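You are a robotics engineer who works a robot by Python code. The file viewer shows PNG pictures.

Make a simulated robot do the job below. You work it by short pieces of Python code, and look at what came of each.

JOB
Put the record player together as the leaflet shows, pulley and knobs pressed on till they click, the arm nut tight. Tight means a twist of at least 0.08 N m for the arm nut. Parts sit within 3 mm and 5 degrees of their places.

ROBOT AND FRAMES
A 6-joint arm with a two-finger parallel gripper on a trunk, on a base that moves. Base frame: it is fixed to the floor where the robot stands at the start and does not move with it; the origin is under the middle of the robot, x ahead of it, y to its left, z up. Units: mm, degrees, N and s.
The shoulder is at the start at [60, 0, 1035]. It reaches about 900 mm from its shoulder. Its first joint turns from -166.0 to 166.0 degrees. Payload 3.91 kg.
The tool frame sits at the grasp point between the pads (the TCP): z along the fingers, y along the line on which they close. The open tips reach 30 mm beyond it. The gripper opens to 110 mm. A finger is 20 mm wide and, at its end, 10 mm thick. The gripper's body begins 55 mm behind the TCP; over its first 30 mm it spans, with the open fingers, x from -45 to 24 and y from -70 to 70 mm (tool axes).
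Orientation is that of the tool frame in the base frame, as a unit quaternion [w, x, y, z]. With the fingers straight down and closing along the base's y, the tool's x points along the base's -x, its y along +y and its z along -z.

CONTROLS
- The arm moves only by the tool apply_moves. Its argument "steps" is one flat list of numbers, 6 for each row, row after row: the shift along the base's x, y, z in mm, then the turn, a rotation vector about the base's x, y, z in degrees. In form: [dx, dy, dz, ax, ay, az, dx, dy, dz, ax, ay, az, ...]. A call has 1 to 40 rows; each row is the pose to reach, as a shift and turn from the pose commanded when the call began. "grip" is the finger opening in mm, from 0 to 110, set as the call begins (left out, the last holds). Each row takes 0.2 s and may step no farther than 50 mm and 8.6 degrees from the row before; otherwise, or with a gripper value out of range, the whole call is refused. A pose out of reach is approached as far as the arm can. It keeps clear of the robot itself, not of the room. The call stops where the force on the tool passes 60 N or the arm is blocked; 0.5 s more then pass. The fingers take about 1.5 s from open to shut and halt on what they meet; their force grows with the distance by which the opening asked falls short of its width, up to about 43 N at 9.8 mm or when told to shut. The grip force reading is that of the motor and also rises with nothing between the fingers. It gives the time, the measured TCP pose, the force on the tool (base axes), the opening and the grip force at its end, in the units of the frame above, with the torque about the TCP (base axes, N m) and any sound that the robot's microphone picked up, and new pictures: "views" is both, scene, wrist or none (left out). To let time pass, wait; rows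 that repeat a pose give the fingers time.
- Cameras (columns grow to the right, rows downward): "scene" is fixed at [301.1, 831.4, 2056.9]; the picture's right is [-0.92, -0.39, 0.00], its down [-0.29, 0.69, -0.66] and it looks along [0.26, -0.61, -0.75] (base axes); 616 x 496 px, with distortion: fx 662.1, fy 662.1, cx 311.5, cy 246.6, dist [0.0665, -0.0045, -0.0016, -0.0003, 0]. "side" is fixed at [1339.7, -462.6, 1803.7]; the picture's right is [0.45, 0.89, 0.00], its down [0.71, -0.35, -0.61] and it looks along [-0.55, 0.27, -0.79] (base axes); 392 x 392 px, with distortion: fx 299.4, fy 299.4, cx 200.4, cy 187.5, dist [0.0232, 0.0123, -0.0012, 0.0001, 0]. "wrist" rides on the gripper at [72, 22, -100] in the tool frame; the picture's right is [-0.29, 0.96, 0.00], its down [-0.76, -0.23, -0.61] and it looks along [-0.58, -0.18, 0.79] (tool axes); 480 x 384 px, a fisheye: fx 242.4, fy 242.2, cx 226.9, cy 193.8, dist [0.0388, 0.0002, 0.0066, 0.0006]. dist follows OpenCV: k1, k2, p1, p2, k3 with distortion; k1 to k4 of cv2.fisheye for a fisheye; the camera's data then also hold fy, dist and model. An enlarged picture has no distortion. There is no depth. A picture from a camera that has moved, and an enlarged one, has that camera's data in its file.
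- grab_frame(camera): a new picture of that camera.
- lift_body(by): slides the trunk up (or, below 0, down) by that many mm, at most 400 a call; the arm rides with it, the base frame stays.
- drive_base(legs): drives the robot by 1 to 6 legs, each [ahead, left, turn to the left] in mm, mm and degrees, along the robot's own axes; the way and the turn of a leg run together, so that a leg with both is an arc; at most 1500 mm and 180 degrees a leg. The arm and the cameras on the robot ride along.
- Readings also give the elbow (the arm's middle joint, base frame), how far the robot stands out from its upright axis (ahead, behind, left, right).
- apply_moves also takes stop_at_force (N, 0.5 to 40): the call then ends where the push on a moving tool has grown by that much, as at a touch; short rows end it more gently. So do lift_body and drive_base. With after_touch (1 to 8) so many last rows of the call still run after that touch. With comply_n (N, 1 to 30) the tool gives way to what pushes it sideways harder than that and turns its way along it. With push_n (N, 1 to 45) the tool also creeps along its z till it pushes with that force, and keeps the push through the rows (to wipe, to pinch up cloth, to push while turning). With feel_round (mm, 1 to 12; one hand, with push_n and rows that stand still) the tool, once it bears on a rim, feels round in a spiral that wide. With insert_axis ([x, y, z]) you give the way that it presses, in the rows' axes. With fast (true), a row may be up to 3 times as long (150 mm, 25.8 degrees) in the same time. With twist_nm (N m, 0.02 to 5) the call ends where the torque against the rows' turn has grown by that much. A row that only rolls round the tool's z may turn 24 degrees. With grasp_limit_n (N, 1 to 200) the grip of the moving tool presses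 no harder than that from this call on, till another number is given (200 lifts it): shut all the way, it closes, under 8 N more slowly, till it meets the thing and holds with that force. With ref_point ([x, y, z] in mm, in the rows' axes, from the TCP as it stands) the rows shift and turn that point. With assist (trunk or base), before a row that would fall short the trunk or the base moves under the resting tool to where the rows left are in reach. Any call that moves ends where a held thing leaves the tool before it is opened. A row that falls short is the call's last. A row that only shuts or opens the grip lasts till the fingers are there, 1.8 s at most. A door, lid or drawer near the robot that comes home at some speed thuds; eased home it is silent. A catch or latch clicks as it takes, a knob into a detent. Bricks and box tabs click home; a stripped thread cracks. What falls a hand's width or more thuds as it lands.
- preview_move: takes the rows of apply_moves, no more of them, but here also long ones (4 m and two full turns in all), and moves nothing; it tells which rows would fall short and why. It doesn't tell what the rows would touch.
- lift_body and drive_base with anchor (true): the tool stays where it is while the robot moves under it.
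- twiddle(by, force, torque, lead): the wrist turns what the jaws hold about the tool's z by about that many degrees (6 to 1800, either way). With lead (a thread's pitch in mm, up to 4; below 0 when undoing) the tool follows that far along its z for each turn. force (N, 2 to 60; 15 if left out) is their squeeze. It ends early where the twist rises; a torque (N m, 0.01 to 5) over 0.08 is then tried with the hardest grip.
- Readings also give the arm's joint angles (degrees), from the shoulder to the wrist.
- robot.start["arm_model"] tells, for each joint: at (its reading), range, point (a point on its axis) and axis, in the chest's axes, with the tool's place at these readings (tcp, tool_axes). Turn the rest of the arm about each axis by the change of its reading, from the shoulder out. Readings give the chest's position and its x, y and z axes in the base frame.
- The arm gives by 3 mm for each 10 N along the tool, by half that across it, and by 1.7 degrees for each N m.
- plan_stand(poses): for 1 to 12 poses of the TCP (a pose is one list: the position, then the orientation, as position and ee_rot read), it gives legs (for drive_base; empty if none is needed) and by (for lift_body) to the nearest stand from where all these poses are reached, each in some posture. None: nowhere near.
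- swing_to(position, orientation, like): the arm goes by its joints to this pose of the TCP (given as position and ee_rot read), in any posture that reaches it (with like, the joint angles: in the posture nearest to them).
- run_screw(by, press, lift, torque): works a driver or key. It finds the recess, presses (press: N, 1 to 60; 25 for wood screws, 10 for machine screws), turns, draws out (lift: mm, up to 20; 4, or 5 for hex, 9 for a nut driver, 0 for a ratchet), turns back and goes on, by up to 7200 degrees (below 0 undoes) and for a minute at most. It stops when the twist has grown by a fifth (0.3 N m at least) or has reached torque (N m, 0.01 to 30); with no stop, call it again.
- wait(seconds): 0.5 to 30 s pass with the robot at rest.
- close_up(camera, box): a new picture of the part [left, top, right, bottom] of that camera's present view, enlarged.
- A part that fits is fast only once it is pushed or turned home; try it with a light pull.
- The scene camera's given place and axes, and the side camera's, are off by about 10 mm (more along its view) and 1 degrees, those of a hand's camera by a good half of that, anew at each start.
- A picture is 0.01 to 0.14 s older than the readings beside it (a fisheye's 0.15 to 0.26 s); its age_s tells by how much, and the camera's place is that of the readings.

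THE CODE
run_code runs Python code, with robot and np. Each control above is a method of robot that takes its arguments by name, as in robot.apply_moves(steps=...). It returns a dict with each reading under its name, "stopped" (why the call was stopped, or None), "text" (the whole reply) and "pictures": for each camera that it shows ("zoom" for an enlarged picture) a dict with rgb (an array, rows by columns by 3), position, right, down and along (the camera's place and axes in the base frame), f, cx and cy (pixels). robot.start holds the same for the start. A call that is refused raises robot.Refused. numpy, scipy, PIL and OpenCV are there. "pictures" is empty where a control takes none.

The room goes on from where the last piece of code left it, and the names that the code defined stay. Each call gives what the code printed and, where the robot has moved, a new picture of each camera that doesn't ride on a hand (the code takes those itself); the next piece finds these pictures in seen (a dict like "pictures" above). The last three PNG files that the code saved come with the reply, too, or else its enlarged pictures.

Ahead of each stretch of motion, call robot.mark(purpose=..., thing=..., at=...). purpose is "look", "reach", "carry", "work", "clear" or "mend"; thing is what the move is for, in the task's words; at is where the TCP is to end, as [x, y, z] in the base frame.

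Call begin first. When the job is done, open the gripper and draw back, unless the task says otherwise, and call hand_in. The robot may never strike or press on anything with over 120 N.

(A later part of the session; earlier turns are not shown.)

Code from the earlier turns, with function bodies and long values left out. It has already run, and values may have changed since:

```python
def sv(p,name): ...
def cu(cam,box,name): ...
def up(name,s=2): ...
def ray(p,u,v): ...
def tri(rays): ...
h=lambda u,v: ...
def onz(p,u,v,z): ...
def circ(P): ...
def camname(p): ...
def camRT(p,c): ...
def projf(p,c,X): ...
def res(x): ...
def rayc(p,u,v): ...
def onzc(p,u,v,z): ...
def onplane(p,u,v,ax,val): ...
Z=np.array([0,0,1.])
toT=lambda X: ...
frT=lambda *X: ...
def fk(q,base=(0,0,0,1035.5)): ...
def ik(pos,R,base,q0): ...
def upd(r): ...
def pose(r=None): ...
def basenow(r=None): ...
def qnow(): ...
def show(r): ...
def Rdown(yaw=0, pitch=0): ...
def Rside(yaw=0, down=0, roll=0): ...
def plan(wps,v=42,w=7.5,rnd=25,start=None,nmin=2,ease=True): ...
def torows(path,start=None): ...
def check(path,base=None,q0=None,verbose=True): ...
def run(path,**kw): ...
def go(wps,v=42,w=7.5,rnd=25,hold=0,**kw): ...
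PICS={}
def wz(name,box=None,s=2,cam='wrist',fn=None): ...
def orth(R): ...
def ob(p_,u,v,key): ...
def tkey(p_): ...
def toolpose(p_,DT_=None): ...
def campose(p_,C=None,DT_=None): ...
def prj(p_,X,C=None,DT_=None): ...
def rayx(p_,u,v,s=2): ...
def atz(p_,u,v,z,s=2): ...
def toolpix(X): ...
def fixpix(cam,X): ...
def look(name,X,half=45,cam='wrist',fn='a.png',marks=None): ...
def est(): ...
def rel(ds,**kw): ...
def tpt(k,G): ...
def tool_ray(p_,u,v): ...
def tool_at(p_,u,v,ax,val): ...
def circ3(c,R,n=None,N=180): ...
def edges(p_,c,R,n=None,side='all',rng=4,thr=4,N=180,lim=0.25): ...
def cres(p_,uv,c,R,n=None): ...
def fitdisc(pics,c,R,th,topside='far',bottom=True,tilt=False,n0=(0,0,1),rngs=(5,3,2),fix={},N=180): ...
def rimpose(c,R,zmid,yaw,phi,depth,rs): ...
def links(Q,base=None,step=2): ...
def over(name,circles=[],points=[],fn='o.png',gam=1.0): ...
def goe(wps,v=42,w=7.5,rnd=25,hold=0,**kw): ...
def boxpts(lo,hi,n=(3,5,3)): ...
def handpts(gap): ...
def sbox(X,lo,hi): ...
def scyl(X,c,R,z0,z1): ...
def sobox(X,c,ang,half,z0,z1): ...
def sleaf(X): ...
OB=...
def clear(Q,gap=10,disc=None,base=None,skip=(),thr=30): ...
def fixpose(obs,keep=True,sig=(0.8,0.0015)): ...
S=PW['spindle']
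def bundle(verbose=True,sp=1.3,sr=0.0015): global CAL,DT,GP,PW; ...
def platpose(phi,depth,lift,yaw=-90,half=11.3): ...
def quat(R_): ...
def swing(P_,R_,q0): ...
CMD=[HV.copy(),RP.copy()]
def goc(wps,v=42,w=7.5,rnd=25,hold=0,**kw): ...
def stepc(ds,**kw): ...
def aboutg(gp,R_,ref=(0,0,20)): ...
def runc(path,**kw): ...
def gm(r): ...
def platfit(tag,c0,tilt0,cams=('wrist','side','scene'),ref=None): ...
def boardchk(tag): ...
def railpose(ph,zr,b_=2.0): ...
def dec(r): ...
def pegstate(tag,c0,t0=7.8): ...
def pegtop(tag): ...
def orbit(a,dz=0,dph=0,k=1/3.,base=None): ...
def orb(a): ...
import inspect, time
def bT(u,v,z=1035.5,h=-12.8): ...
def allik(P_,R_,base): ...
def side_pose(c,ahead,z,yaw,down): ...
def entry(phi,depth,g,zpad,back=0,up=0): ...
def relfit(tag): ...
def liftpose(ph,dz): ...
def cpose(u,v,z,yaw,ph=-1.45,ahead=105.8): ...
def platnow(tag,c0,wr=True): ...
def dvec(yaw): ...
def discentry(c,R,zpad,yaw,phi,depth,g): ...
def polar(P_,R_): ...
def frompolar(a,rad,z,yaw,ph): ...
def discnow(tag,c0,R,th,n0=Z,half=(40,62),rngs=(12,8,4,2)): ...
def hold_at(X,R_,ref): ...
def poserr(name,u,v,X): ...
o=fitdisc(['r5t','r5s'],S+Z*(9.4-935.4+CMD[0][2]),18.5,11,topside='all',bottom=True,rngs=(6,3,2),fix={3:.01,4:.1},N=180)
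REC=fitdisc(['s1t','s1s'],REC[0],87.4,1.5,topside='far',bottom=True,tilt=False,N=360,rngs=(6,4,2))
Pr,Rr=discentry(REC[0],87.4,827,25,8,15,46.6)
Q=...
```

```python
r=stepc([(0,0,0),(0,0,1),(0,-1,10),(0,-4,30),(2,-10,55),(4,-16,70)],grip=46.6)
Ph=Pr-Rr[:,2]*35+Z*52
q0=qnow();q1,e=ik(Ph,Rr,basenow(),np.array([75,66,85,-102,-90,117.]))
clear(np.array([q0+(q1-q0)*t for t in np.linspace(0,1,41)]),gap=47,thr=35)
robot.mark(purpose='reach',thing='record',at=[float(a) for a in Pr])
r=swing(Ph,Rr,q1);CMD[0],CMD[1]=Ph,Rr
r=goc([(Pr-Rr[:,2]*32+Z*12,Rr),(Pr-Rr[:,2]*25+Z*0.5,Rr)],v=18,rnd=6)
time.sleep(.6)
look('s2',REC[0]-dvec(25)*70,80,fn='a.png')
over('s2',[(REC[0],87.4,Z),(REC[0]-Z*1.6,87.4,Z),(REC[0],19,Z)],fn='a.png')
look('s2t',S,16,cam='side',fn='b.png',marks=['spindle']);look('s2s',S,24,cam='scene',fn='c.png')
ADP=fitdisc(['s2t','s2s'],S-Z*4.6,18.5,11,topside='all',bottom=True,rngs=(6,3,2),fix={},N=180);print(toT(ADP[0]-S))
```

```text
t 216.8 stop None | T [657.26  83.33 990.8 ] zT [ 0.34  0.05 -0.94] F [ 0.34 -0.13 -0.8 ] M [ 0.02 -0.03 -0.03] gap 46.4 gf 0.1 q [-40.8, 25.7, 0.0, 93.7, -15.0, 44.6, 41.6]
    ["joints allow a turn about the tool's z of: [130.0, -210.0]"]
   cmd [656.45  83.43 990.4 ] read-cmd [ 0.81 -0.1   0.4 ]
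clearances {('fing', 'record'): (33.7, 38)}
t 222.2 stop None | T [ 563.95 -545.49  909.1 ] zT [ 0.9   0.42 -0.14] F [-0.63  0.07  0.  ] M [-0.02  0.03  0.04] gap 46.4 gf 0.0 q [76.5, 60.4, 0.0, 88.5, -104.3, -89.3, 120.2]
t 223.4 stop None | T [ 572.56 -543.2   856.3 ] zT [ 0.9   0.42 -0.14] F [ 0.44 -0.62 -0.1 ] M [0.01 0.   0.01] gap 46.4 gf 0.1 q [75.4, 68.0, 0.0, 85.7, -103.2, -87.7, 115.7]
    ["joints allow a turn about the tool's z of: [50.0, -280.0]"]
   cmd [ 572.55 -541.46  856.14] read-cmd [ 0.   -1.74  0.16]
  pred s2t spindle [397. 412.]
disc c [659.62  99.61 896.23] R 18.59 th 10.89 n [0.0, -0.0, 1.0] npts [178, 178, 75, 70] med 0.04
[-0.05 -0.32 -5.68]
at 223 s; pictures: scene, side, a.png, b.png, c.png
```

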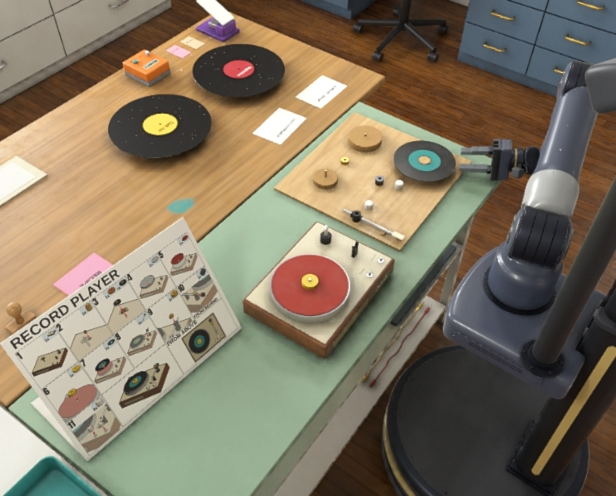

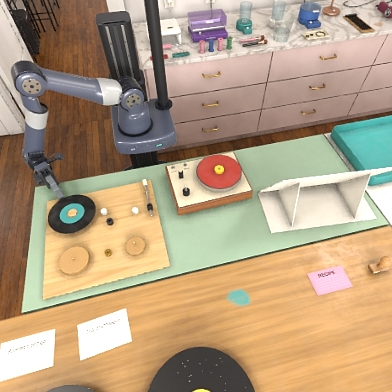

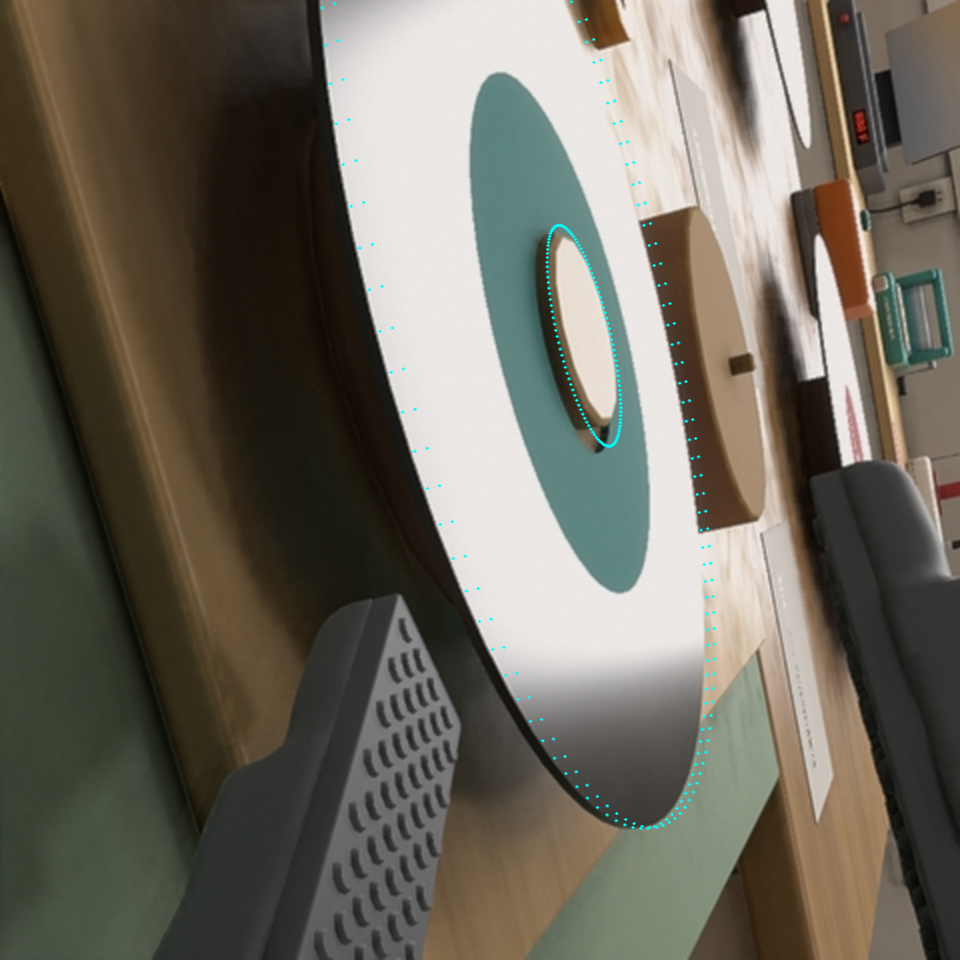

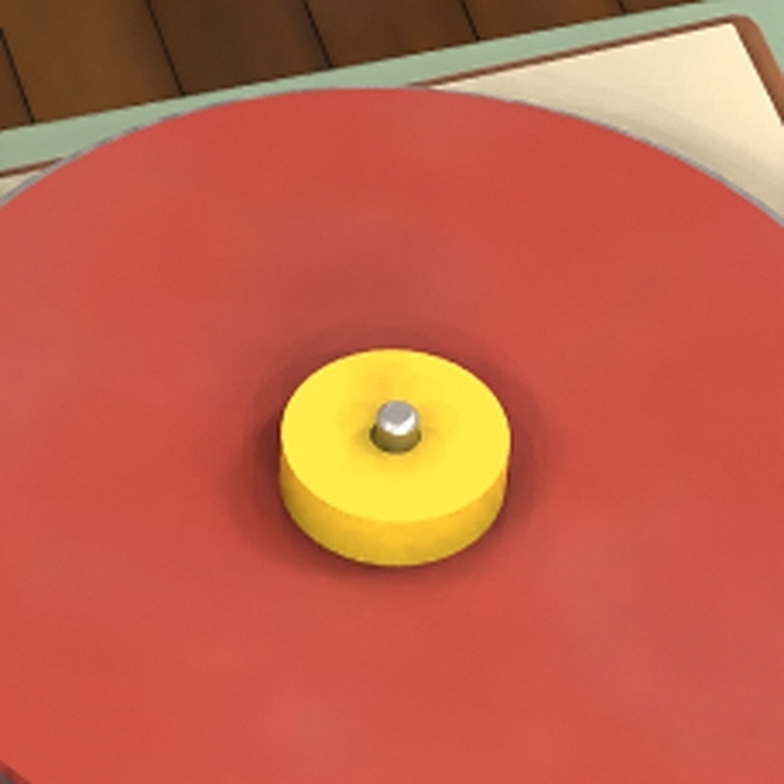

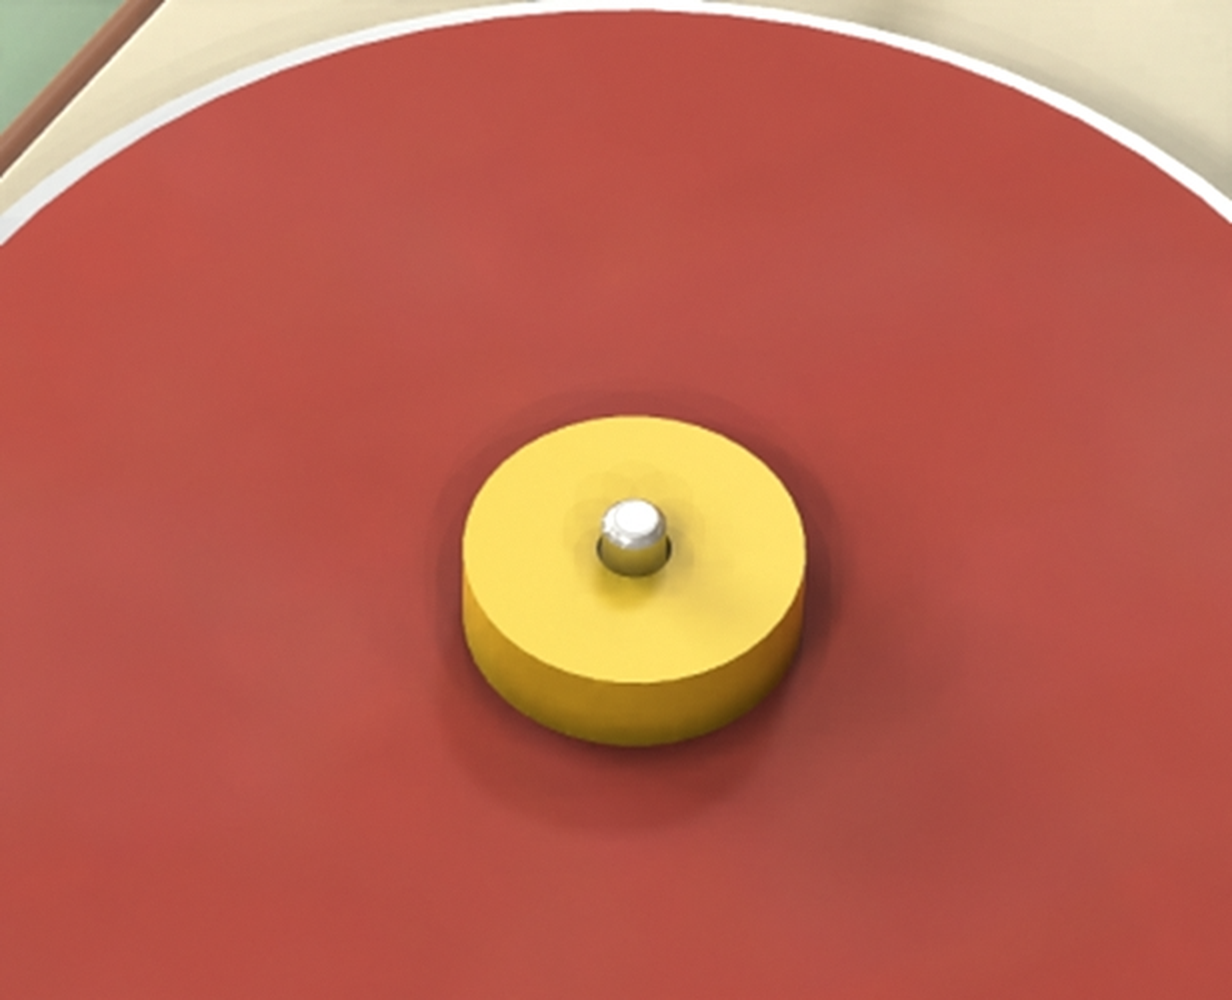

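```python
r=goc([(Pr-Rr[:,2]*20-Z*1.6,Rr),(Pr-Z*0.8,Rr)],v=7,rnd=3,stop_at_force=4)
assert r['stopped'] is None
time.sleep(.6)
look('s3',REC[0]-dvec(25)*70,80,fn='a.png')
over('s3',[(REC[0],87.4,Z),(REC[0]-Z*1.6,87.4,Z),(REC[0],19,Z)],fn='a.png')
look('s3t',REC[0],42,cam='side',fn='b.png');over('s3t',[(REC[0],REC[1],Z),(REC[0],19,Z)],[REC[0]],fn='b.png')
```

```text
t 225.0 stop None | T [ 595.41 -531.14  851.5 ] zT [ 0.9   0.42 -0.14] F [ 0.17  0.65 -0.7 ] M [-0.03  0.03  0.03] gap 46.4 gf 0.1 q [72.1, 68.4, 0.0, 86.2, -100.1, -86.0, 115.1]
    ["joints allow a turn about the tool's z of: [50.0, -280.0]"]
   cmd [ 594.99 -530.99  851.36] read-cmd [ 0.42 -0.14  0.14]
at 225 s; pictures: scene, side, a.png, b.png
```

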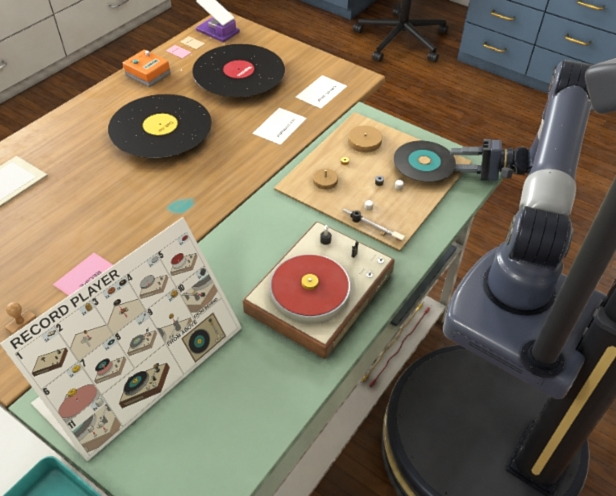

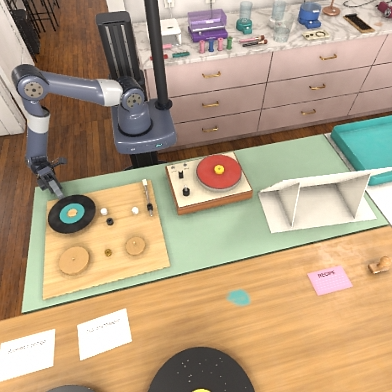

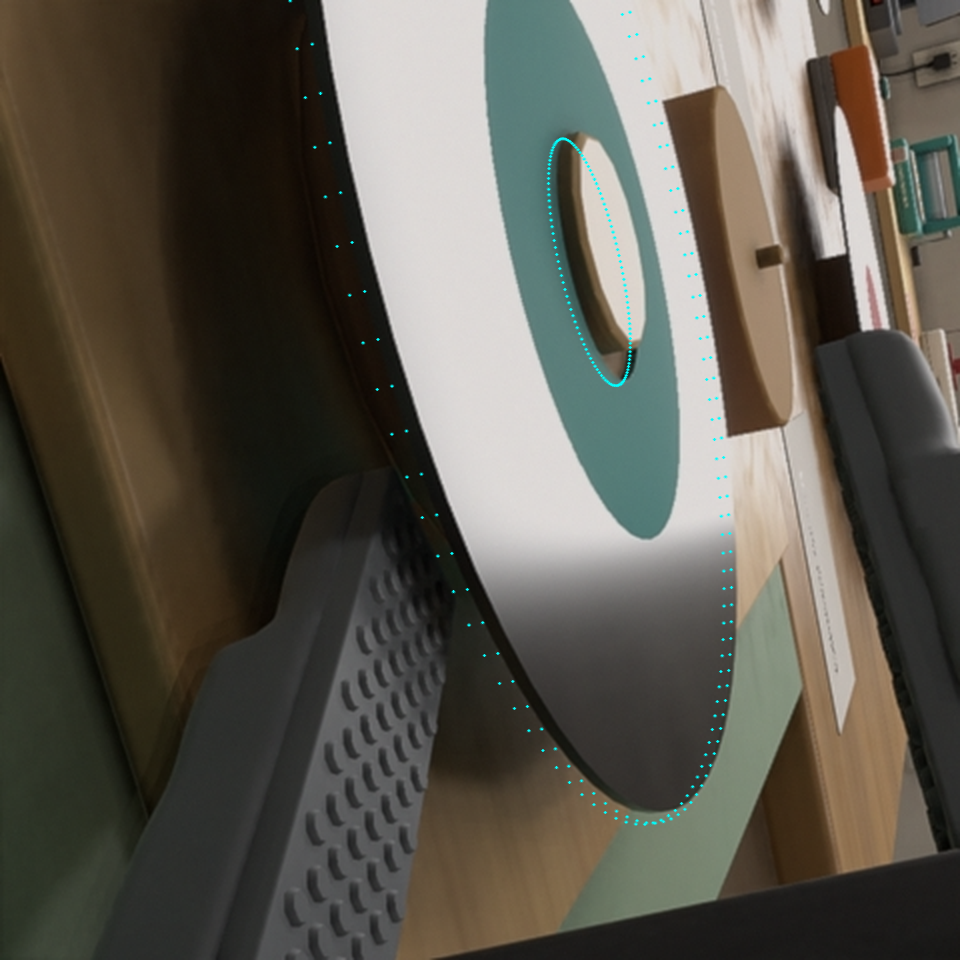

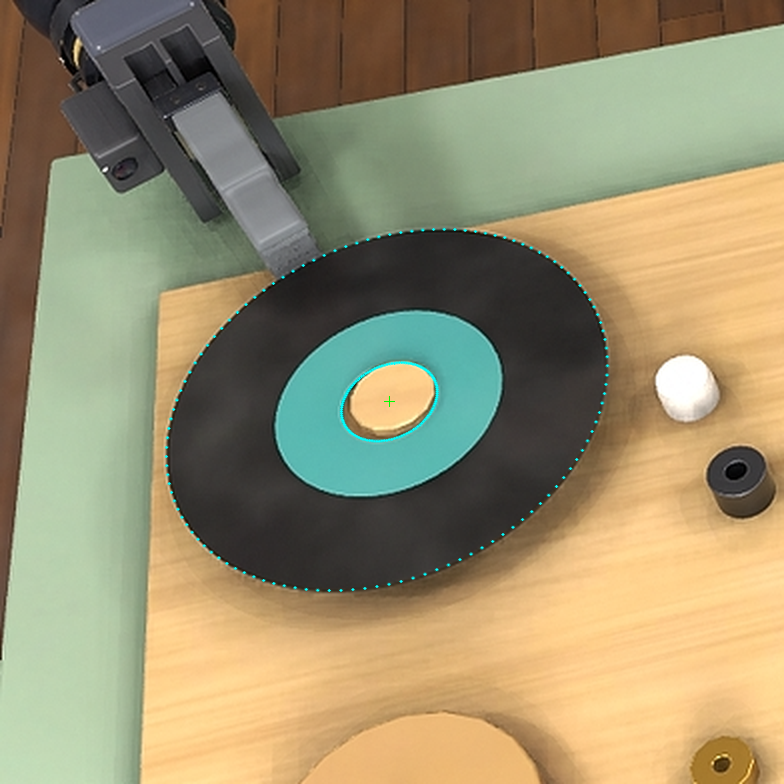

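```python
r=stepc([(0,0,1.5),(0,0,3),(0,0,3),(0,0,3),(0,0,3)],grip=0,grasp_limit_n=25)
o=discnow('s4',CMD[0]+CMD[1]@[0,0.8,101],87.3,1.6,n0=CMD[1][:,1])
look('s4',CMD[0]+CMD[1]@[0,0,40],80,fn='a.png')
```

```text
t 226.4 stop None | T [ 594.62 -530.8   852.9 ] zT [ 0.9   0.42 -0.14] F [0.39 0.09 0.6 ] M [-0.01 -0.02  0.03] gap 6.0 gf 0.1 q [72.2, 68.0, 0.0, 86.5, -100.2, -86.0, 115.4]
    ['mean force: [0.07, -0.12, 0.22]', "joints allow a turn about the tool's z of: [50.0, -280.0]"]
   cmd [ 594.99 -530.99  854.36] read-cmd [-0.37  0.19 -1.46]
disc c [ 687.09 -487.94  839.44] R 87.25 th 0.81 n [0.125, 0.052, 0.991] npts [181, 168, 136, 143] med 0.08
in tool [ -0.44   0.55 102.8 ] in cmd [  0.1   -0.63 102.75] droop [-0.16 -0.08] tilt uv [7.14 2.97] vs spindle [  27.41 -587.87  -62.48]
at 226 s; pictures: scene, side, b.png, c.png, a.png
```

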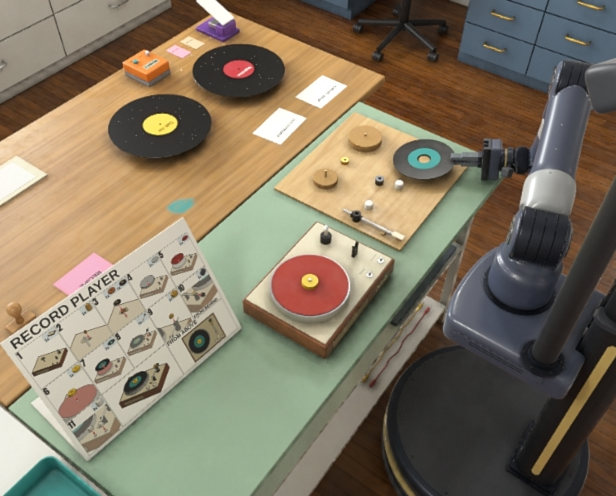

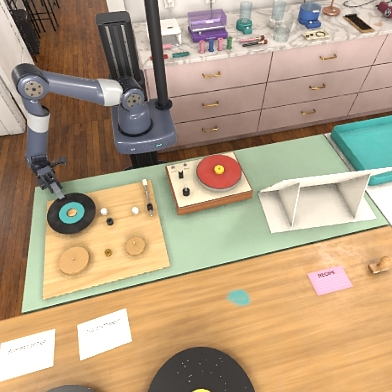

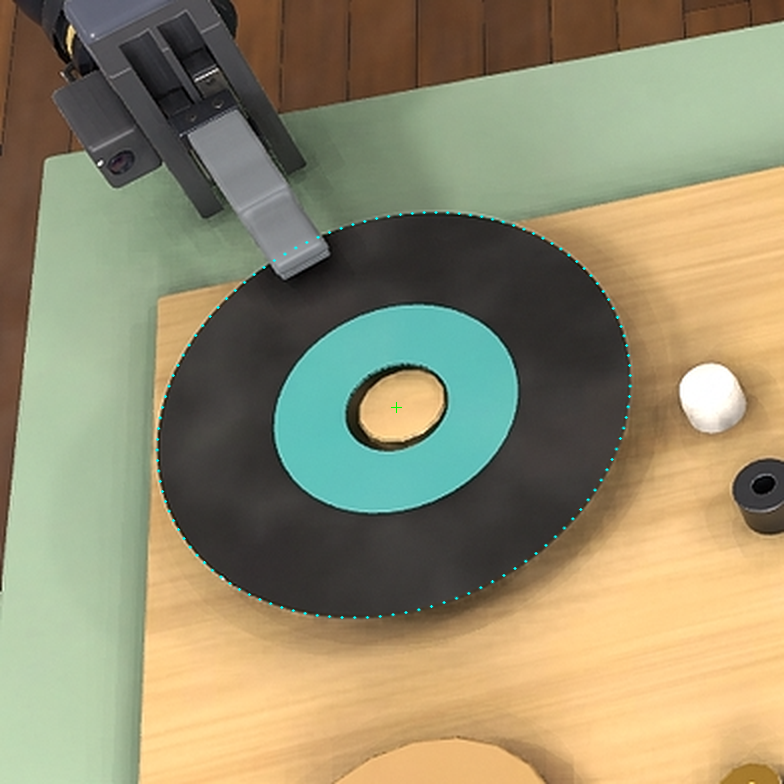

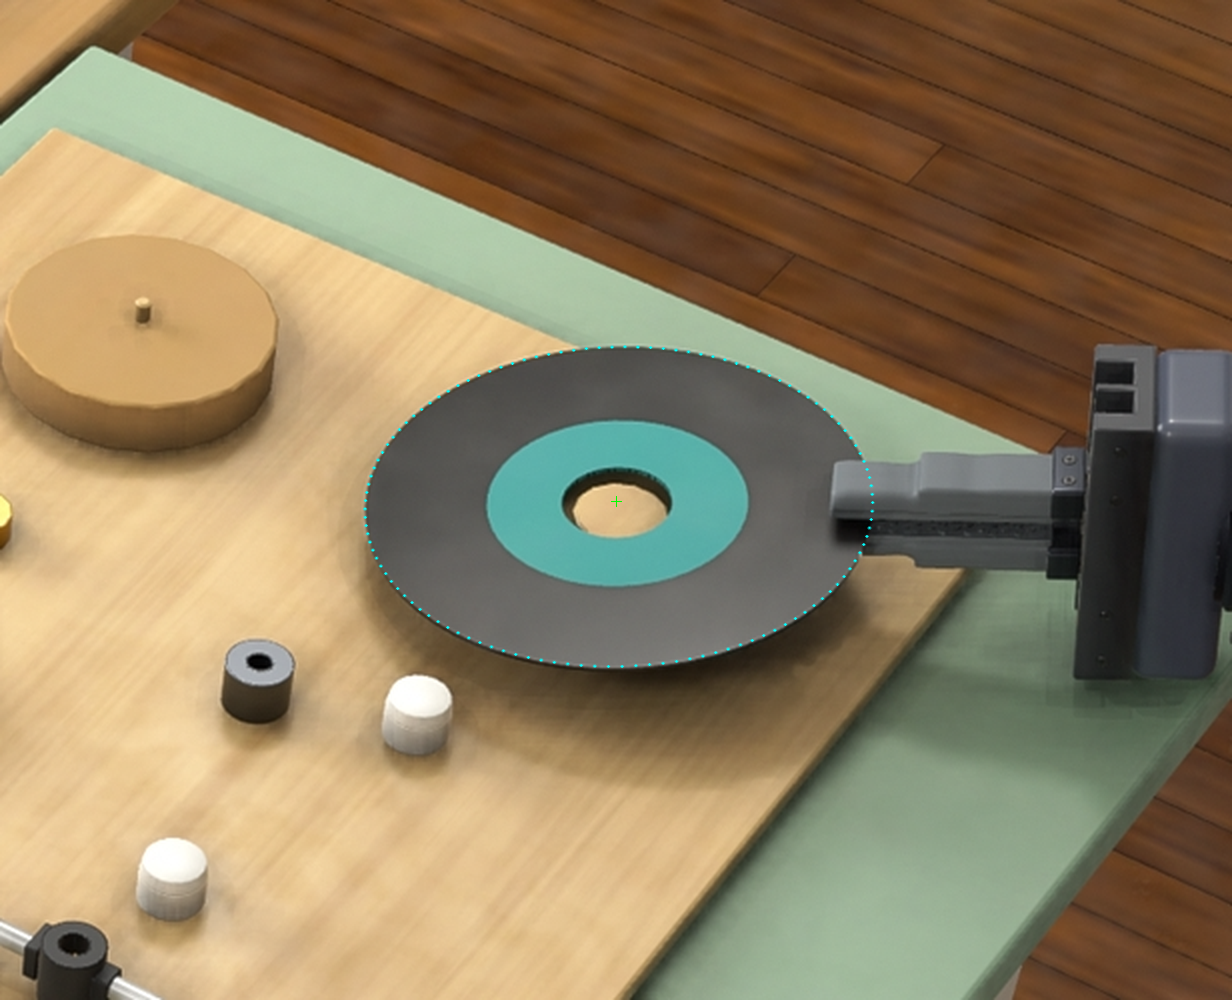

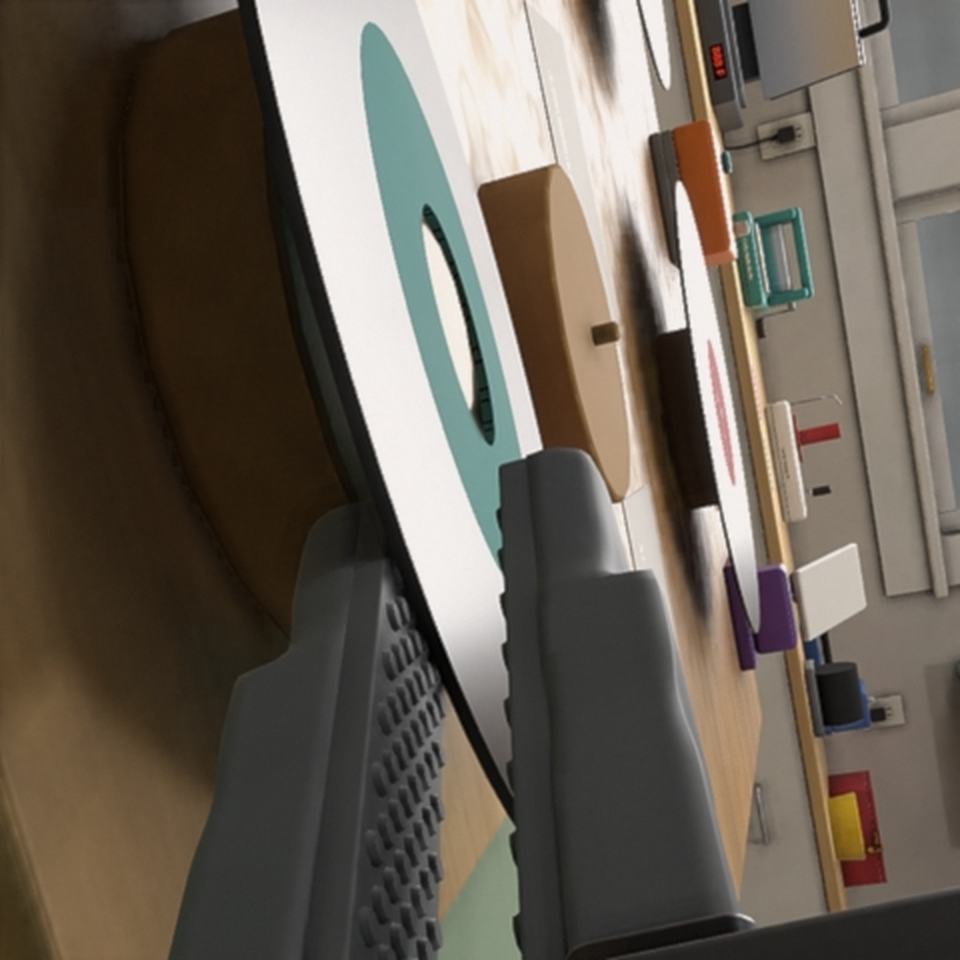

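```python
r=stepc([(0,0,0)],grip=0,grasp_limit_n=25)
o=discnow('s5',o[0],87.3,1.6,n0=CMD[1][:,1],rngs=(6,4,2))
look('s5',CMD[0]+CMD[1]@[0,0,40],80,fn='a.png')
```

```text
t 226.8 stop None | T [ 594.59 -531.62  853.8 ] zT [ 0.9   0.42 -0.14] F [ 0.35  0.28 -0.4 ] M [-0.03 -0.01 -0.02] gap 1.1 gf 25.3 q [72.2, 67.9, 0.0, 86.6, -100.3, -86.0, 115.4]
    ['mean force: [-0.87, 0.19, -0.31]', "joints allow a turn about the tool's z of: [50.0, -280.0]"]
   cmd [ 594.99 -530.99  854.36] read-cmd [-0.4  -0.63 -0.56]
disc c [ 687.01 -487.68  840.44] R 87.26 th 0.75 n [0.137, 0.057, 0.989] npts [184, 172, 135, 144] med 0.08
in tool [  0.46   0.99 103.2 ] in cmd [  0.37   0.36 102.65] droop [-0.14  0.55] tilt uv [7.87 3.25] vs spindle [  27.34 -587.61  -61.48]
at 227 s; pictures: scene, side, b.png, c.png, a.png
```

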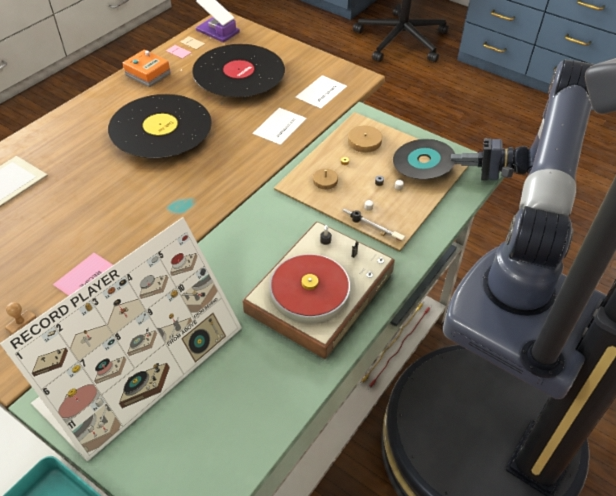

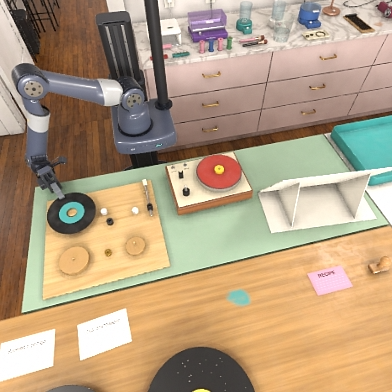

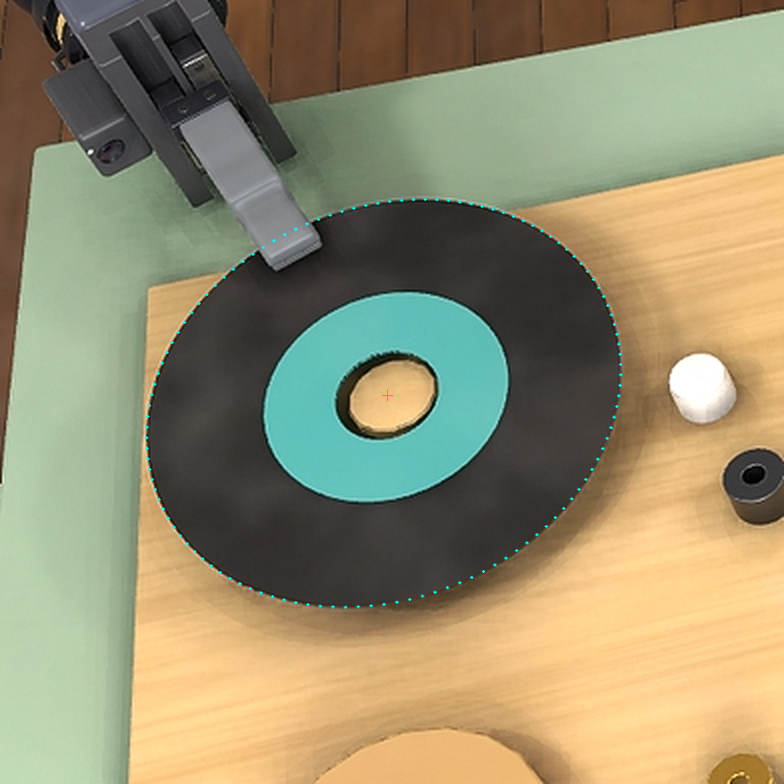

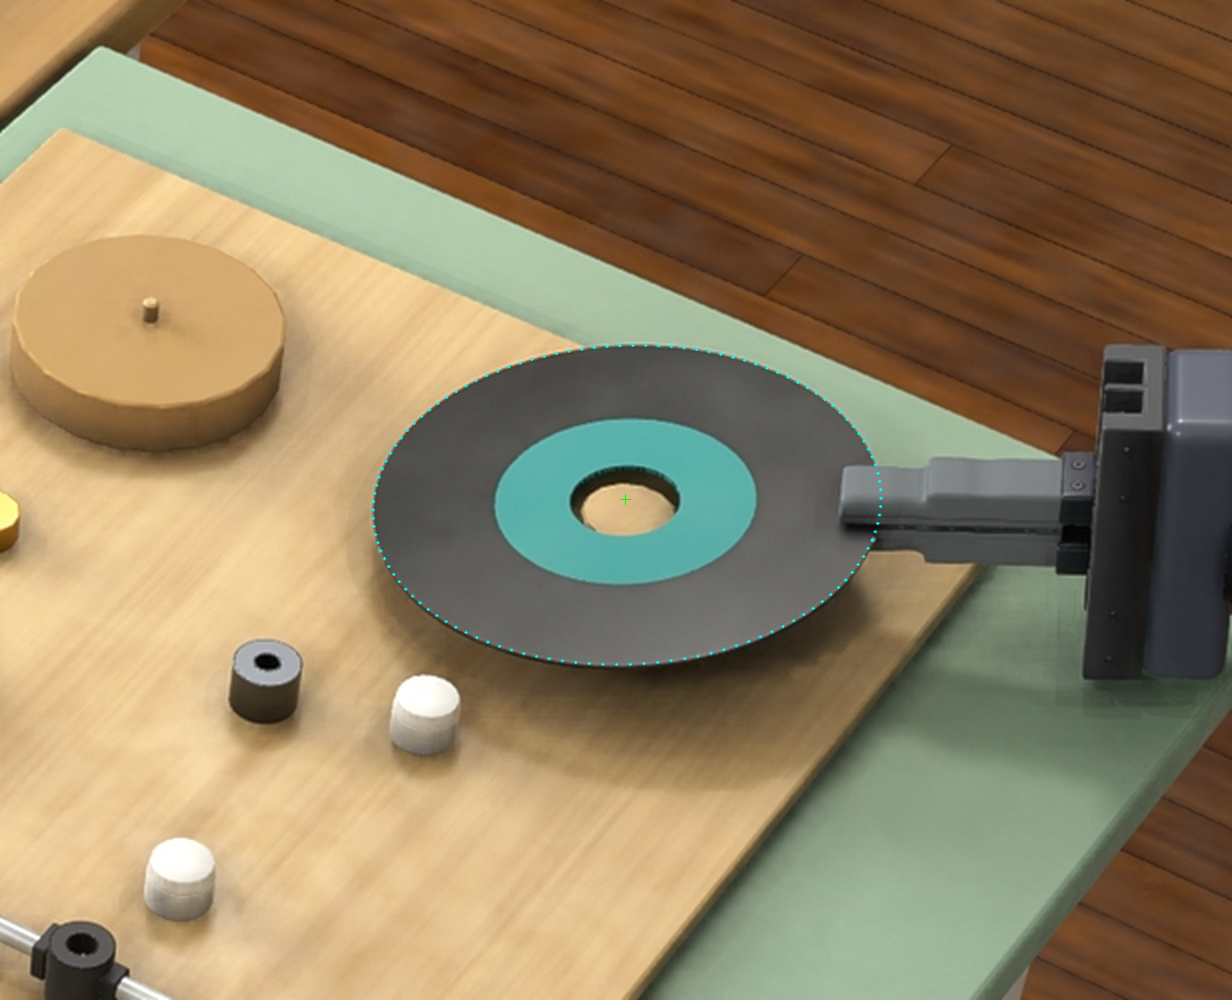

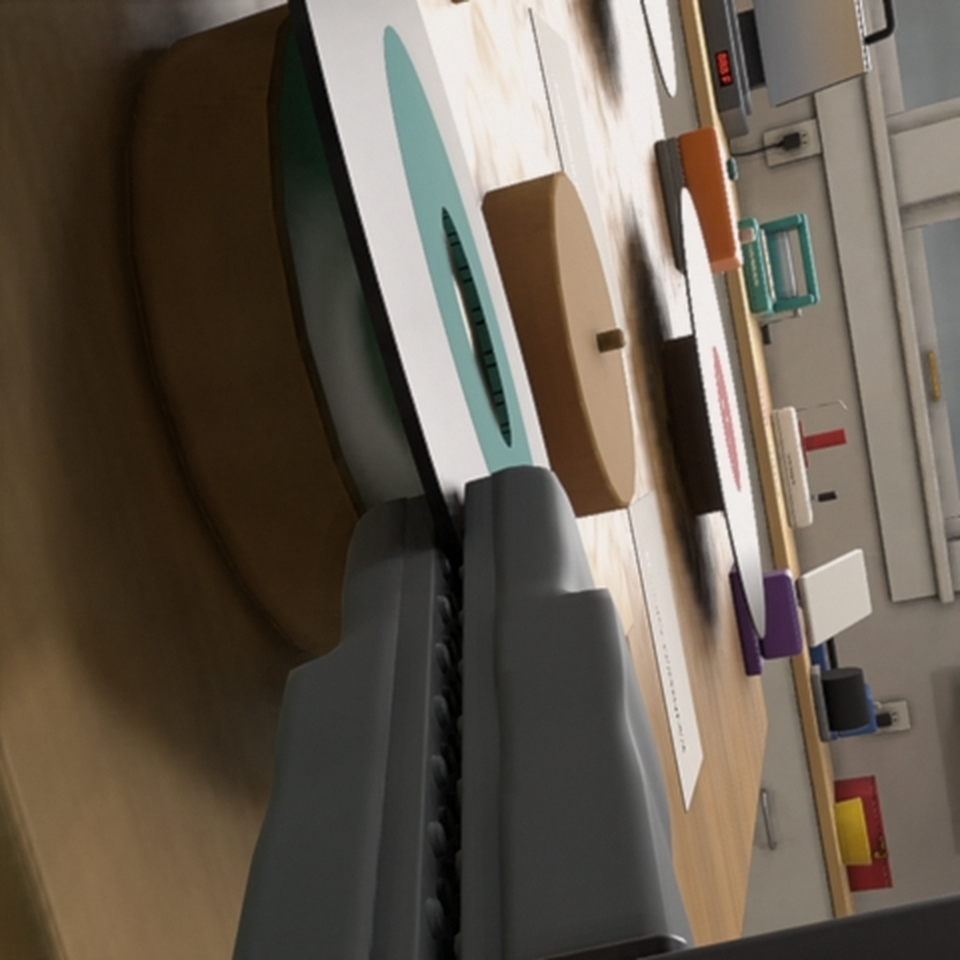

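```python
refr=[0.4,0,102.7];Rpl=Rside(0,4.1)
endp=hold_at(ADP[0]+Z*9,Rpl,refr);print(toT(endp[0]),polar(*endp))
wps=[(CMD[0]+Z*35,Rside(25,5.5)),frompolar(-64,390,935,20,4.1),frompolar(-45,310,965,12,4.1),frompolar(-20,268,985,6,4.1),frompolar(10,250,995,2,4.1),frompolar(40,255,995,0,4.1),frompolar(62,275,975,0,4.1),(endp[0]+Z*24+frT(5,-6,0),Rpl),endp]
path=plan(wps,v=36,w=7,rnd=24,start=tuple(CMD))
Q,e=check(path);clear(Q,gap=3,disc=(103,88,2),thr=30,skip=('record',))
robot.mark(purpose='carry',thing='record',at=[float(a) for a in endp[0]-Z*11])
r=runc(path)
o=discnow('s6',ADP[0]+Z*9.5,87.3,1.6,n0=CMD[1][:,1],half=(40,75))
look('s6a',ADP[0]+Z*5,16,cam='side',fn='b.png');look('s6b',ADP[0]+Z*5,24,cam='scene',fn='c.png')
h_=fitdisc(['s6a','s6b'],o[0],19.1,1.6,topside='all',bottom=False,tilt=False,n0=o[3],rngs=(5,3,2));print('hole vs adapter',toT(h_[0]-ADP[0]),'rim fit',toT(o[0]-ADP[0]))
for n,fn in (('s6a','b.png'),('s6b','c.png')): over(n,[(h_[0],h_[1],h_[3])],[h_[0]],fn=fn)
```

```text
[557.18  99.21 912.58] (np.float64(75.46241541231853), np.float64(301.38069192975235))
rows 24 ik err 0.0 qmin [ -76.   37.   87. -100.  -88.   78.] qmax [ 72.  67. 129.  76. -72. 116.] end [-76.  56. 116.  76. -84.  82.] maxstep 11.0
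clearances {('rail', 'table'): (17.6, 0), ('body', 'table'): (20.7, 0), ('held', 'knobA'): (24.9, 0), ('fing', 'platter'): (13.0, 23), ('held', 'platter'): (11.9, 23), ('held', 'spindle'): (9.7, 23)}
t 232.7 stop None | T [557.49  99.6  909.2 ] zT [ 1.    0.   -0.07] F [-0.37  0.74 -0.7 ] M [-0.03  0.03  0.02] gap 1.1 gf 24.9 q [-75.5, 56.0, 0.0, 116.3, 75.7, -83.8, 82.3]
    ["joints allow a turn about the tool's z of: [90.0, -250.0]"]
   cmd [557.18  99.21 912.58] read-cmd [ 0.31  0.39 -3.38]
disc c [660.97  98.78 903.37] R 87.29 th 1.06 n [0.082, 0.001, 0.997] npts [178, 185, 131, 125] med 0.13
in tool [ -1.18   1.75 103.63] in cmd [ -0.43  -1.76 104.18] droop [-0.13  0.51] tilt uv [4.69 0.04] vs spindle [ 1.3  -1.15  1.46]
disc c [660.72  99.12 903.14] R 19.12 th 1.60 n [0.082, 0.001, 0.997] npts [156, 176] med 0.05
hole vs adapter [ 1.1  -0.49  6.9 ] rim fit [ 1.35 -0.83  7.14]
at 233 s; pictures: scene, side, b.png, c.png
```

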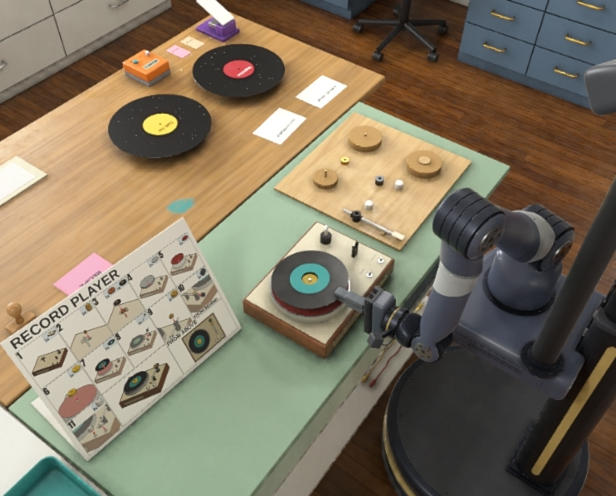

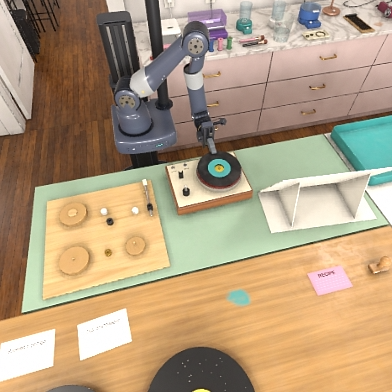

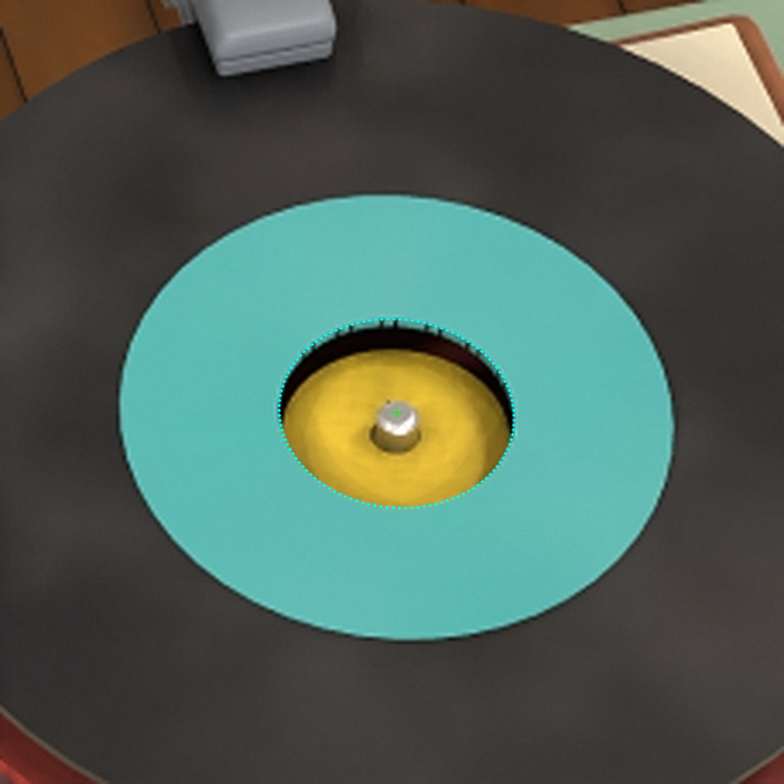

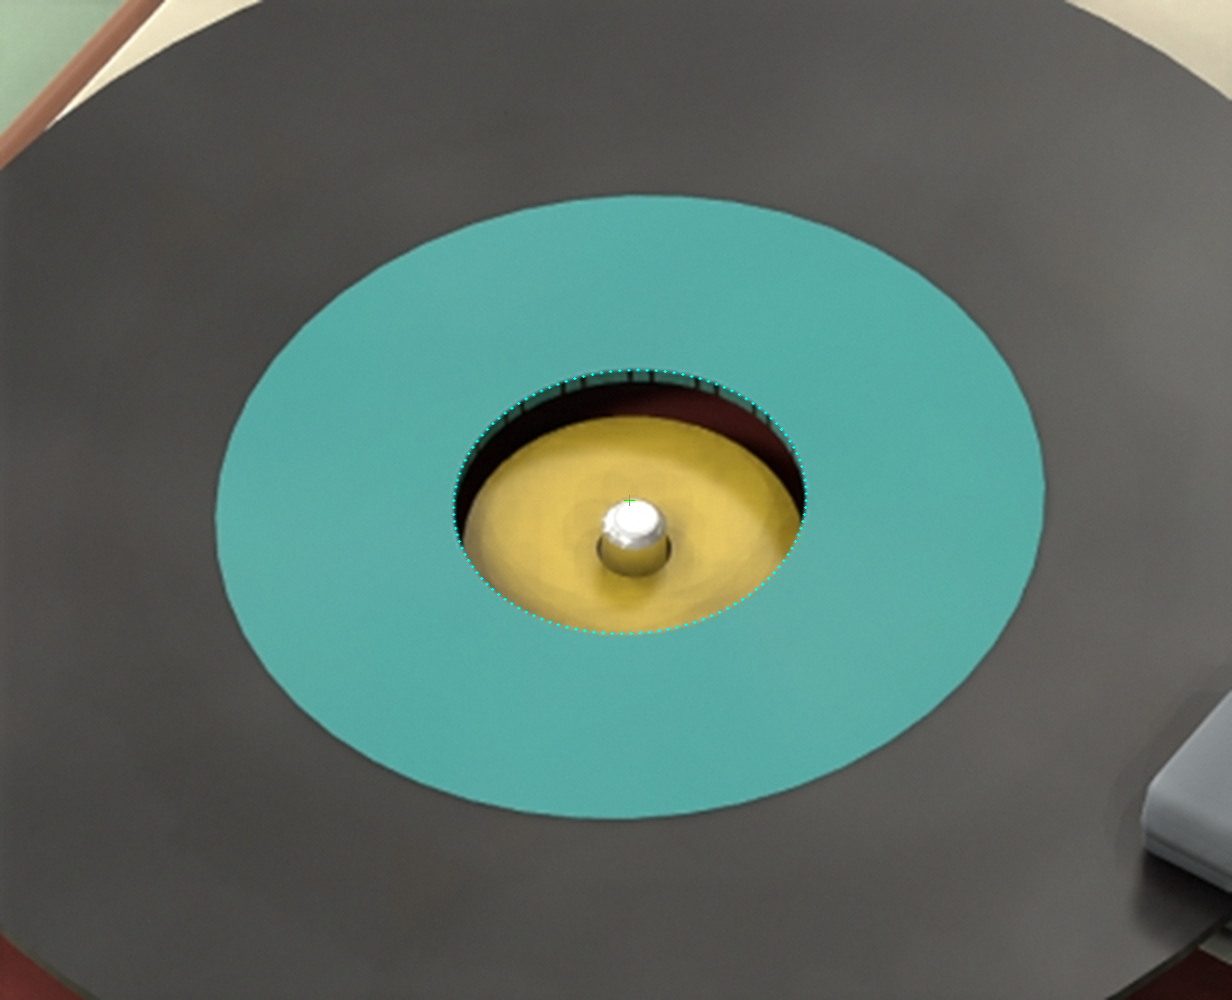

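```python
def holefit(tag,c0,n0):
    time.sleep(.5)
    look(tag+'a',ADP[0]+Z*3,16,cam='side',fn='b.png');look(tag+'b',ADP[0]+Z*3,24,cam='scene',fn='c.png')
    h_=fitdisc([tag+'a',tag+'b'],c0,39.9*0+LABR,1.6,topside='all',bottom=False,tilt=True,n0=n0,rngs=(14,8,4,2));print('label vs adapter',toT(h_[0]-ADP[0]))
    for n,fn in ((tag+'a','b.png'),(tag+'b','c.png')): over(n,[(h_[0],h_[1],h_[3]),(h_[0],19.1,h_[3])],[h_[0]],fn=fn)
    return h_
l_=fitdisc(['s6a','s6b'],h_[0],45,1.6,topside='all',bottom=False,tilt=False,n0=o[3],rngs=(10,5,2));LABR=l_[1];print(toT(l_[0]-ADP[0]))
r=stepc([(-0.2,0.2,z_) for z_ in (-1.5,-3,-4,-4.5)],stop_at_force=3)
h_=holefit('s7',ADP[0]+Z*4.5,o[3])
```

```text
disc c [660.73  99.1  903.14] R 44.93 th 1.60 n [0.082, 0.001, 0.997] npts [180, 180] med 0.07
[ 1.12 -0.51  6.91]
t 233.7 stop None | T [558.15  98.93 908.9 ] zT [ 1.    0.   -0.07] F [-0.27 -0.16 -0.9 ] M [ 0.01  0.04 -0.05] gap 1.1 gf 25.0 q [-75.4, 56.5, 0.0, 116.2, 75.6, -83.9, 82.8]
    ["joints allow a turn about the tool's z of: [90.0, -250.0]"]
   cmd [556.98  99.41 908.08] read-cmd [ 1.16 -0.48  0.82]
disc c [661.14  98.45 900.41] R 44.93 th 1.60 n [0.079, 0.004, 0.997] npts [180, 180] med 0.03
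label vs adapter [ 1.52 -1.16  4.18]
at 234 s; pictures: scene, side, b.png, c.png
```

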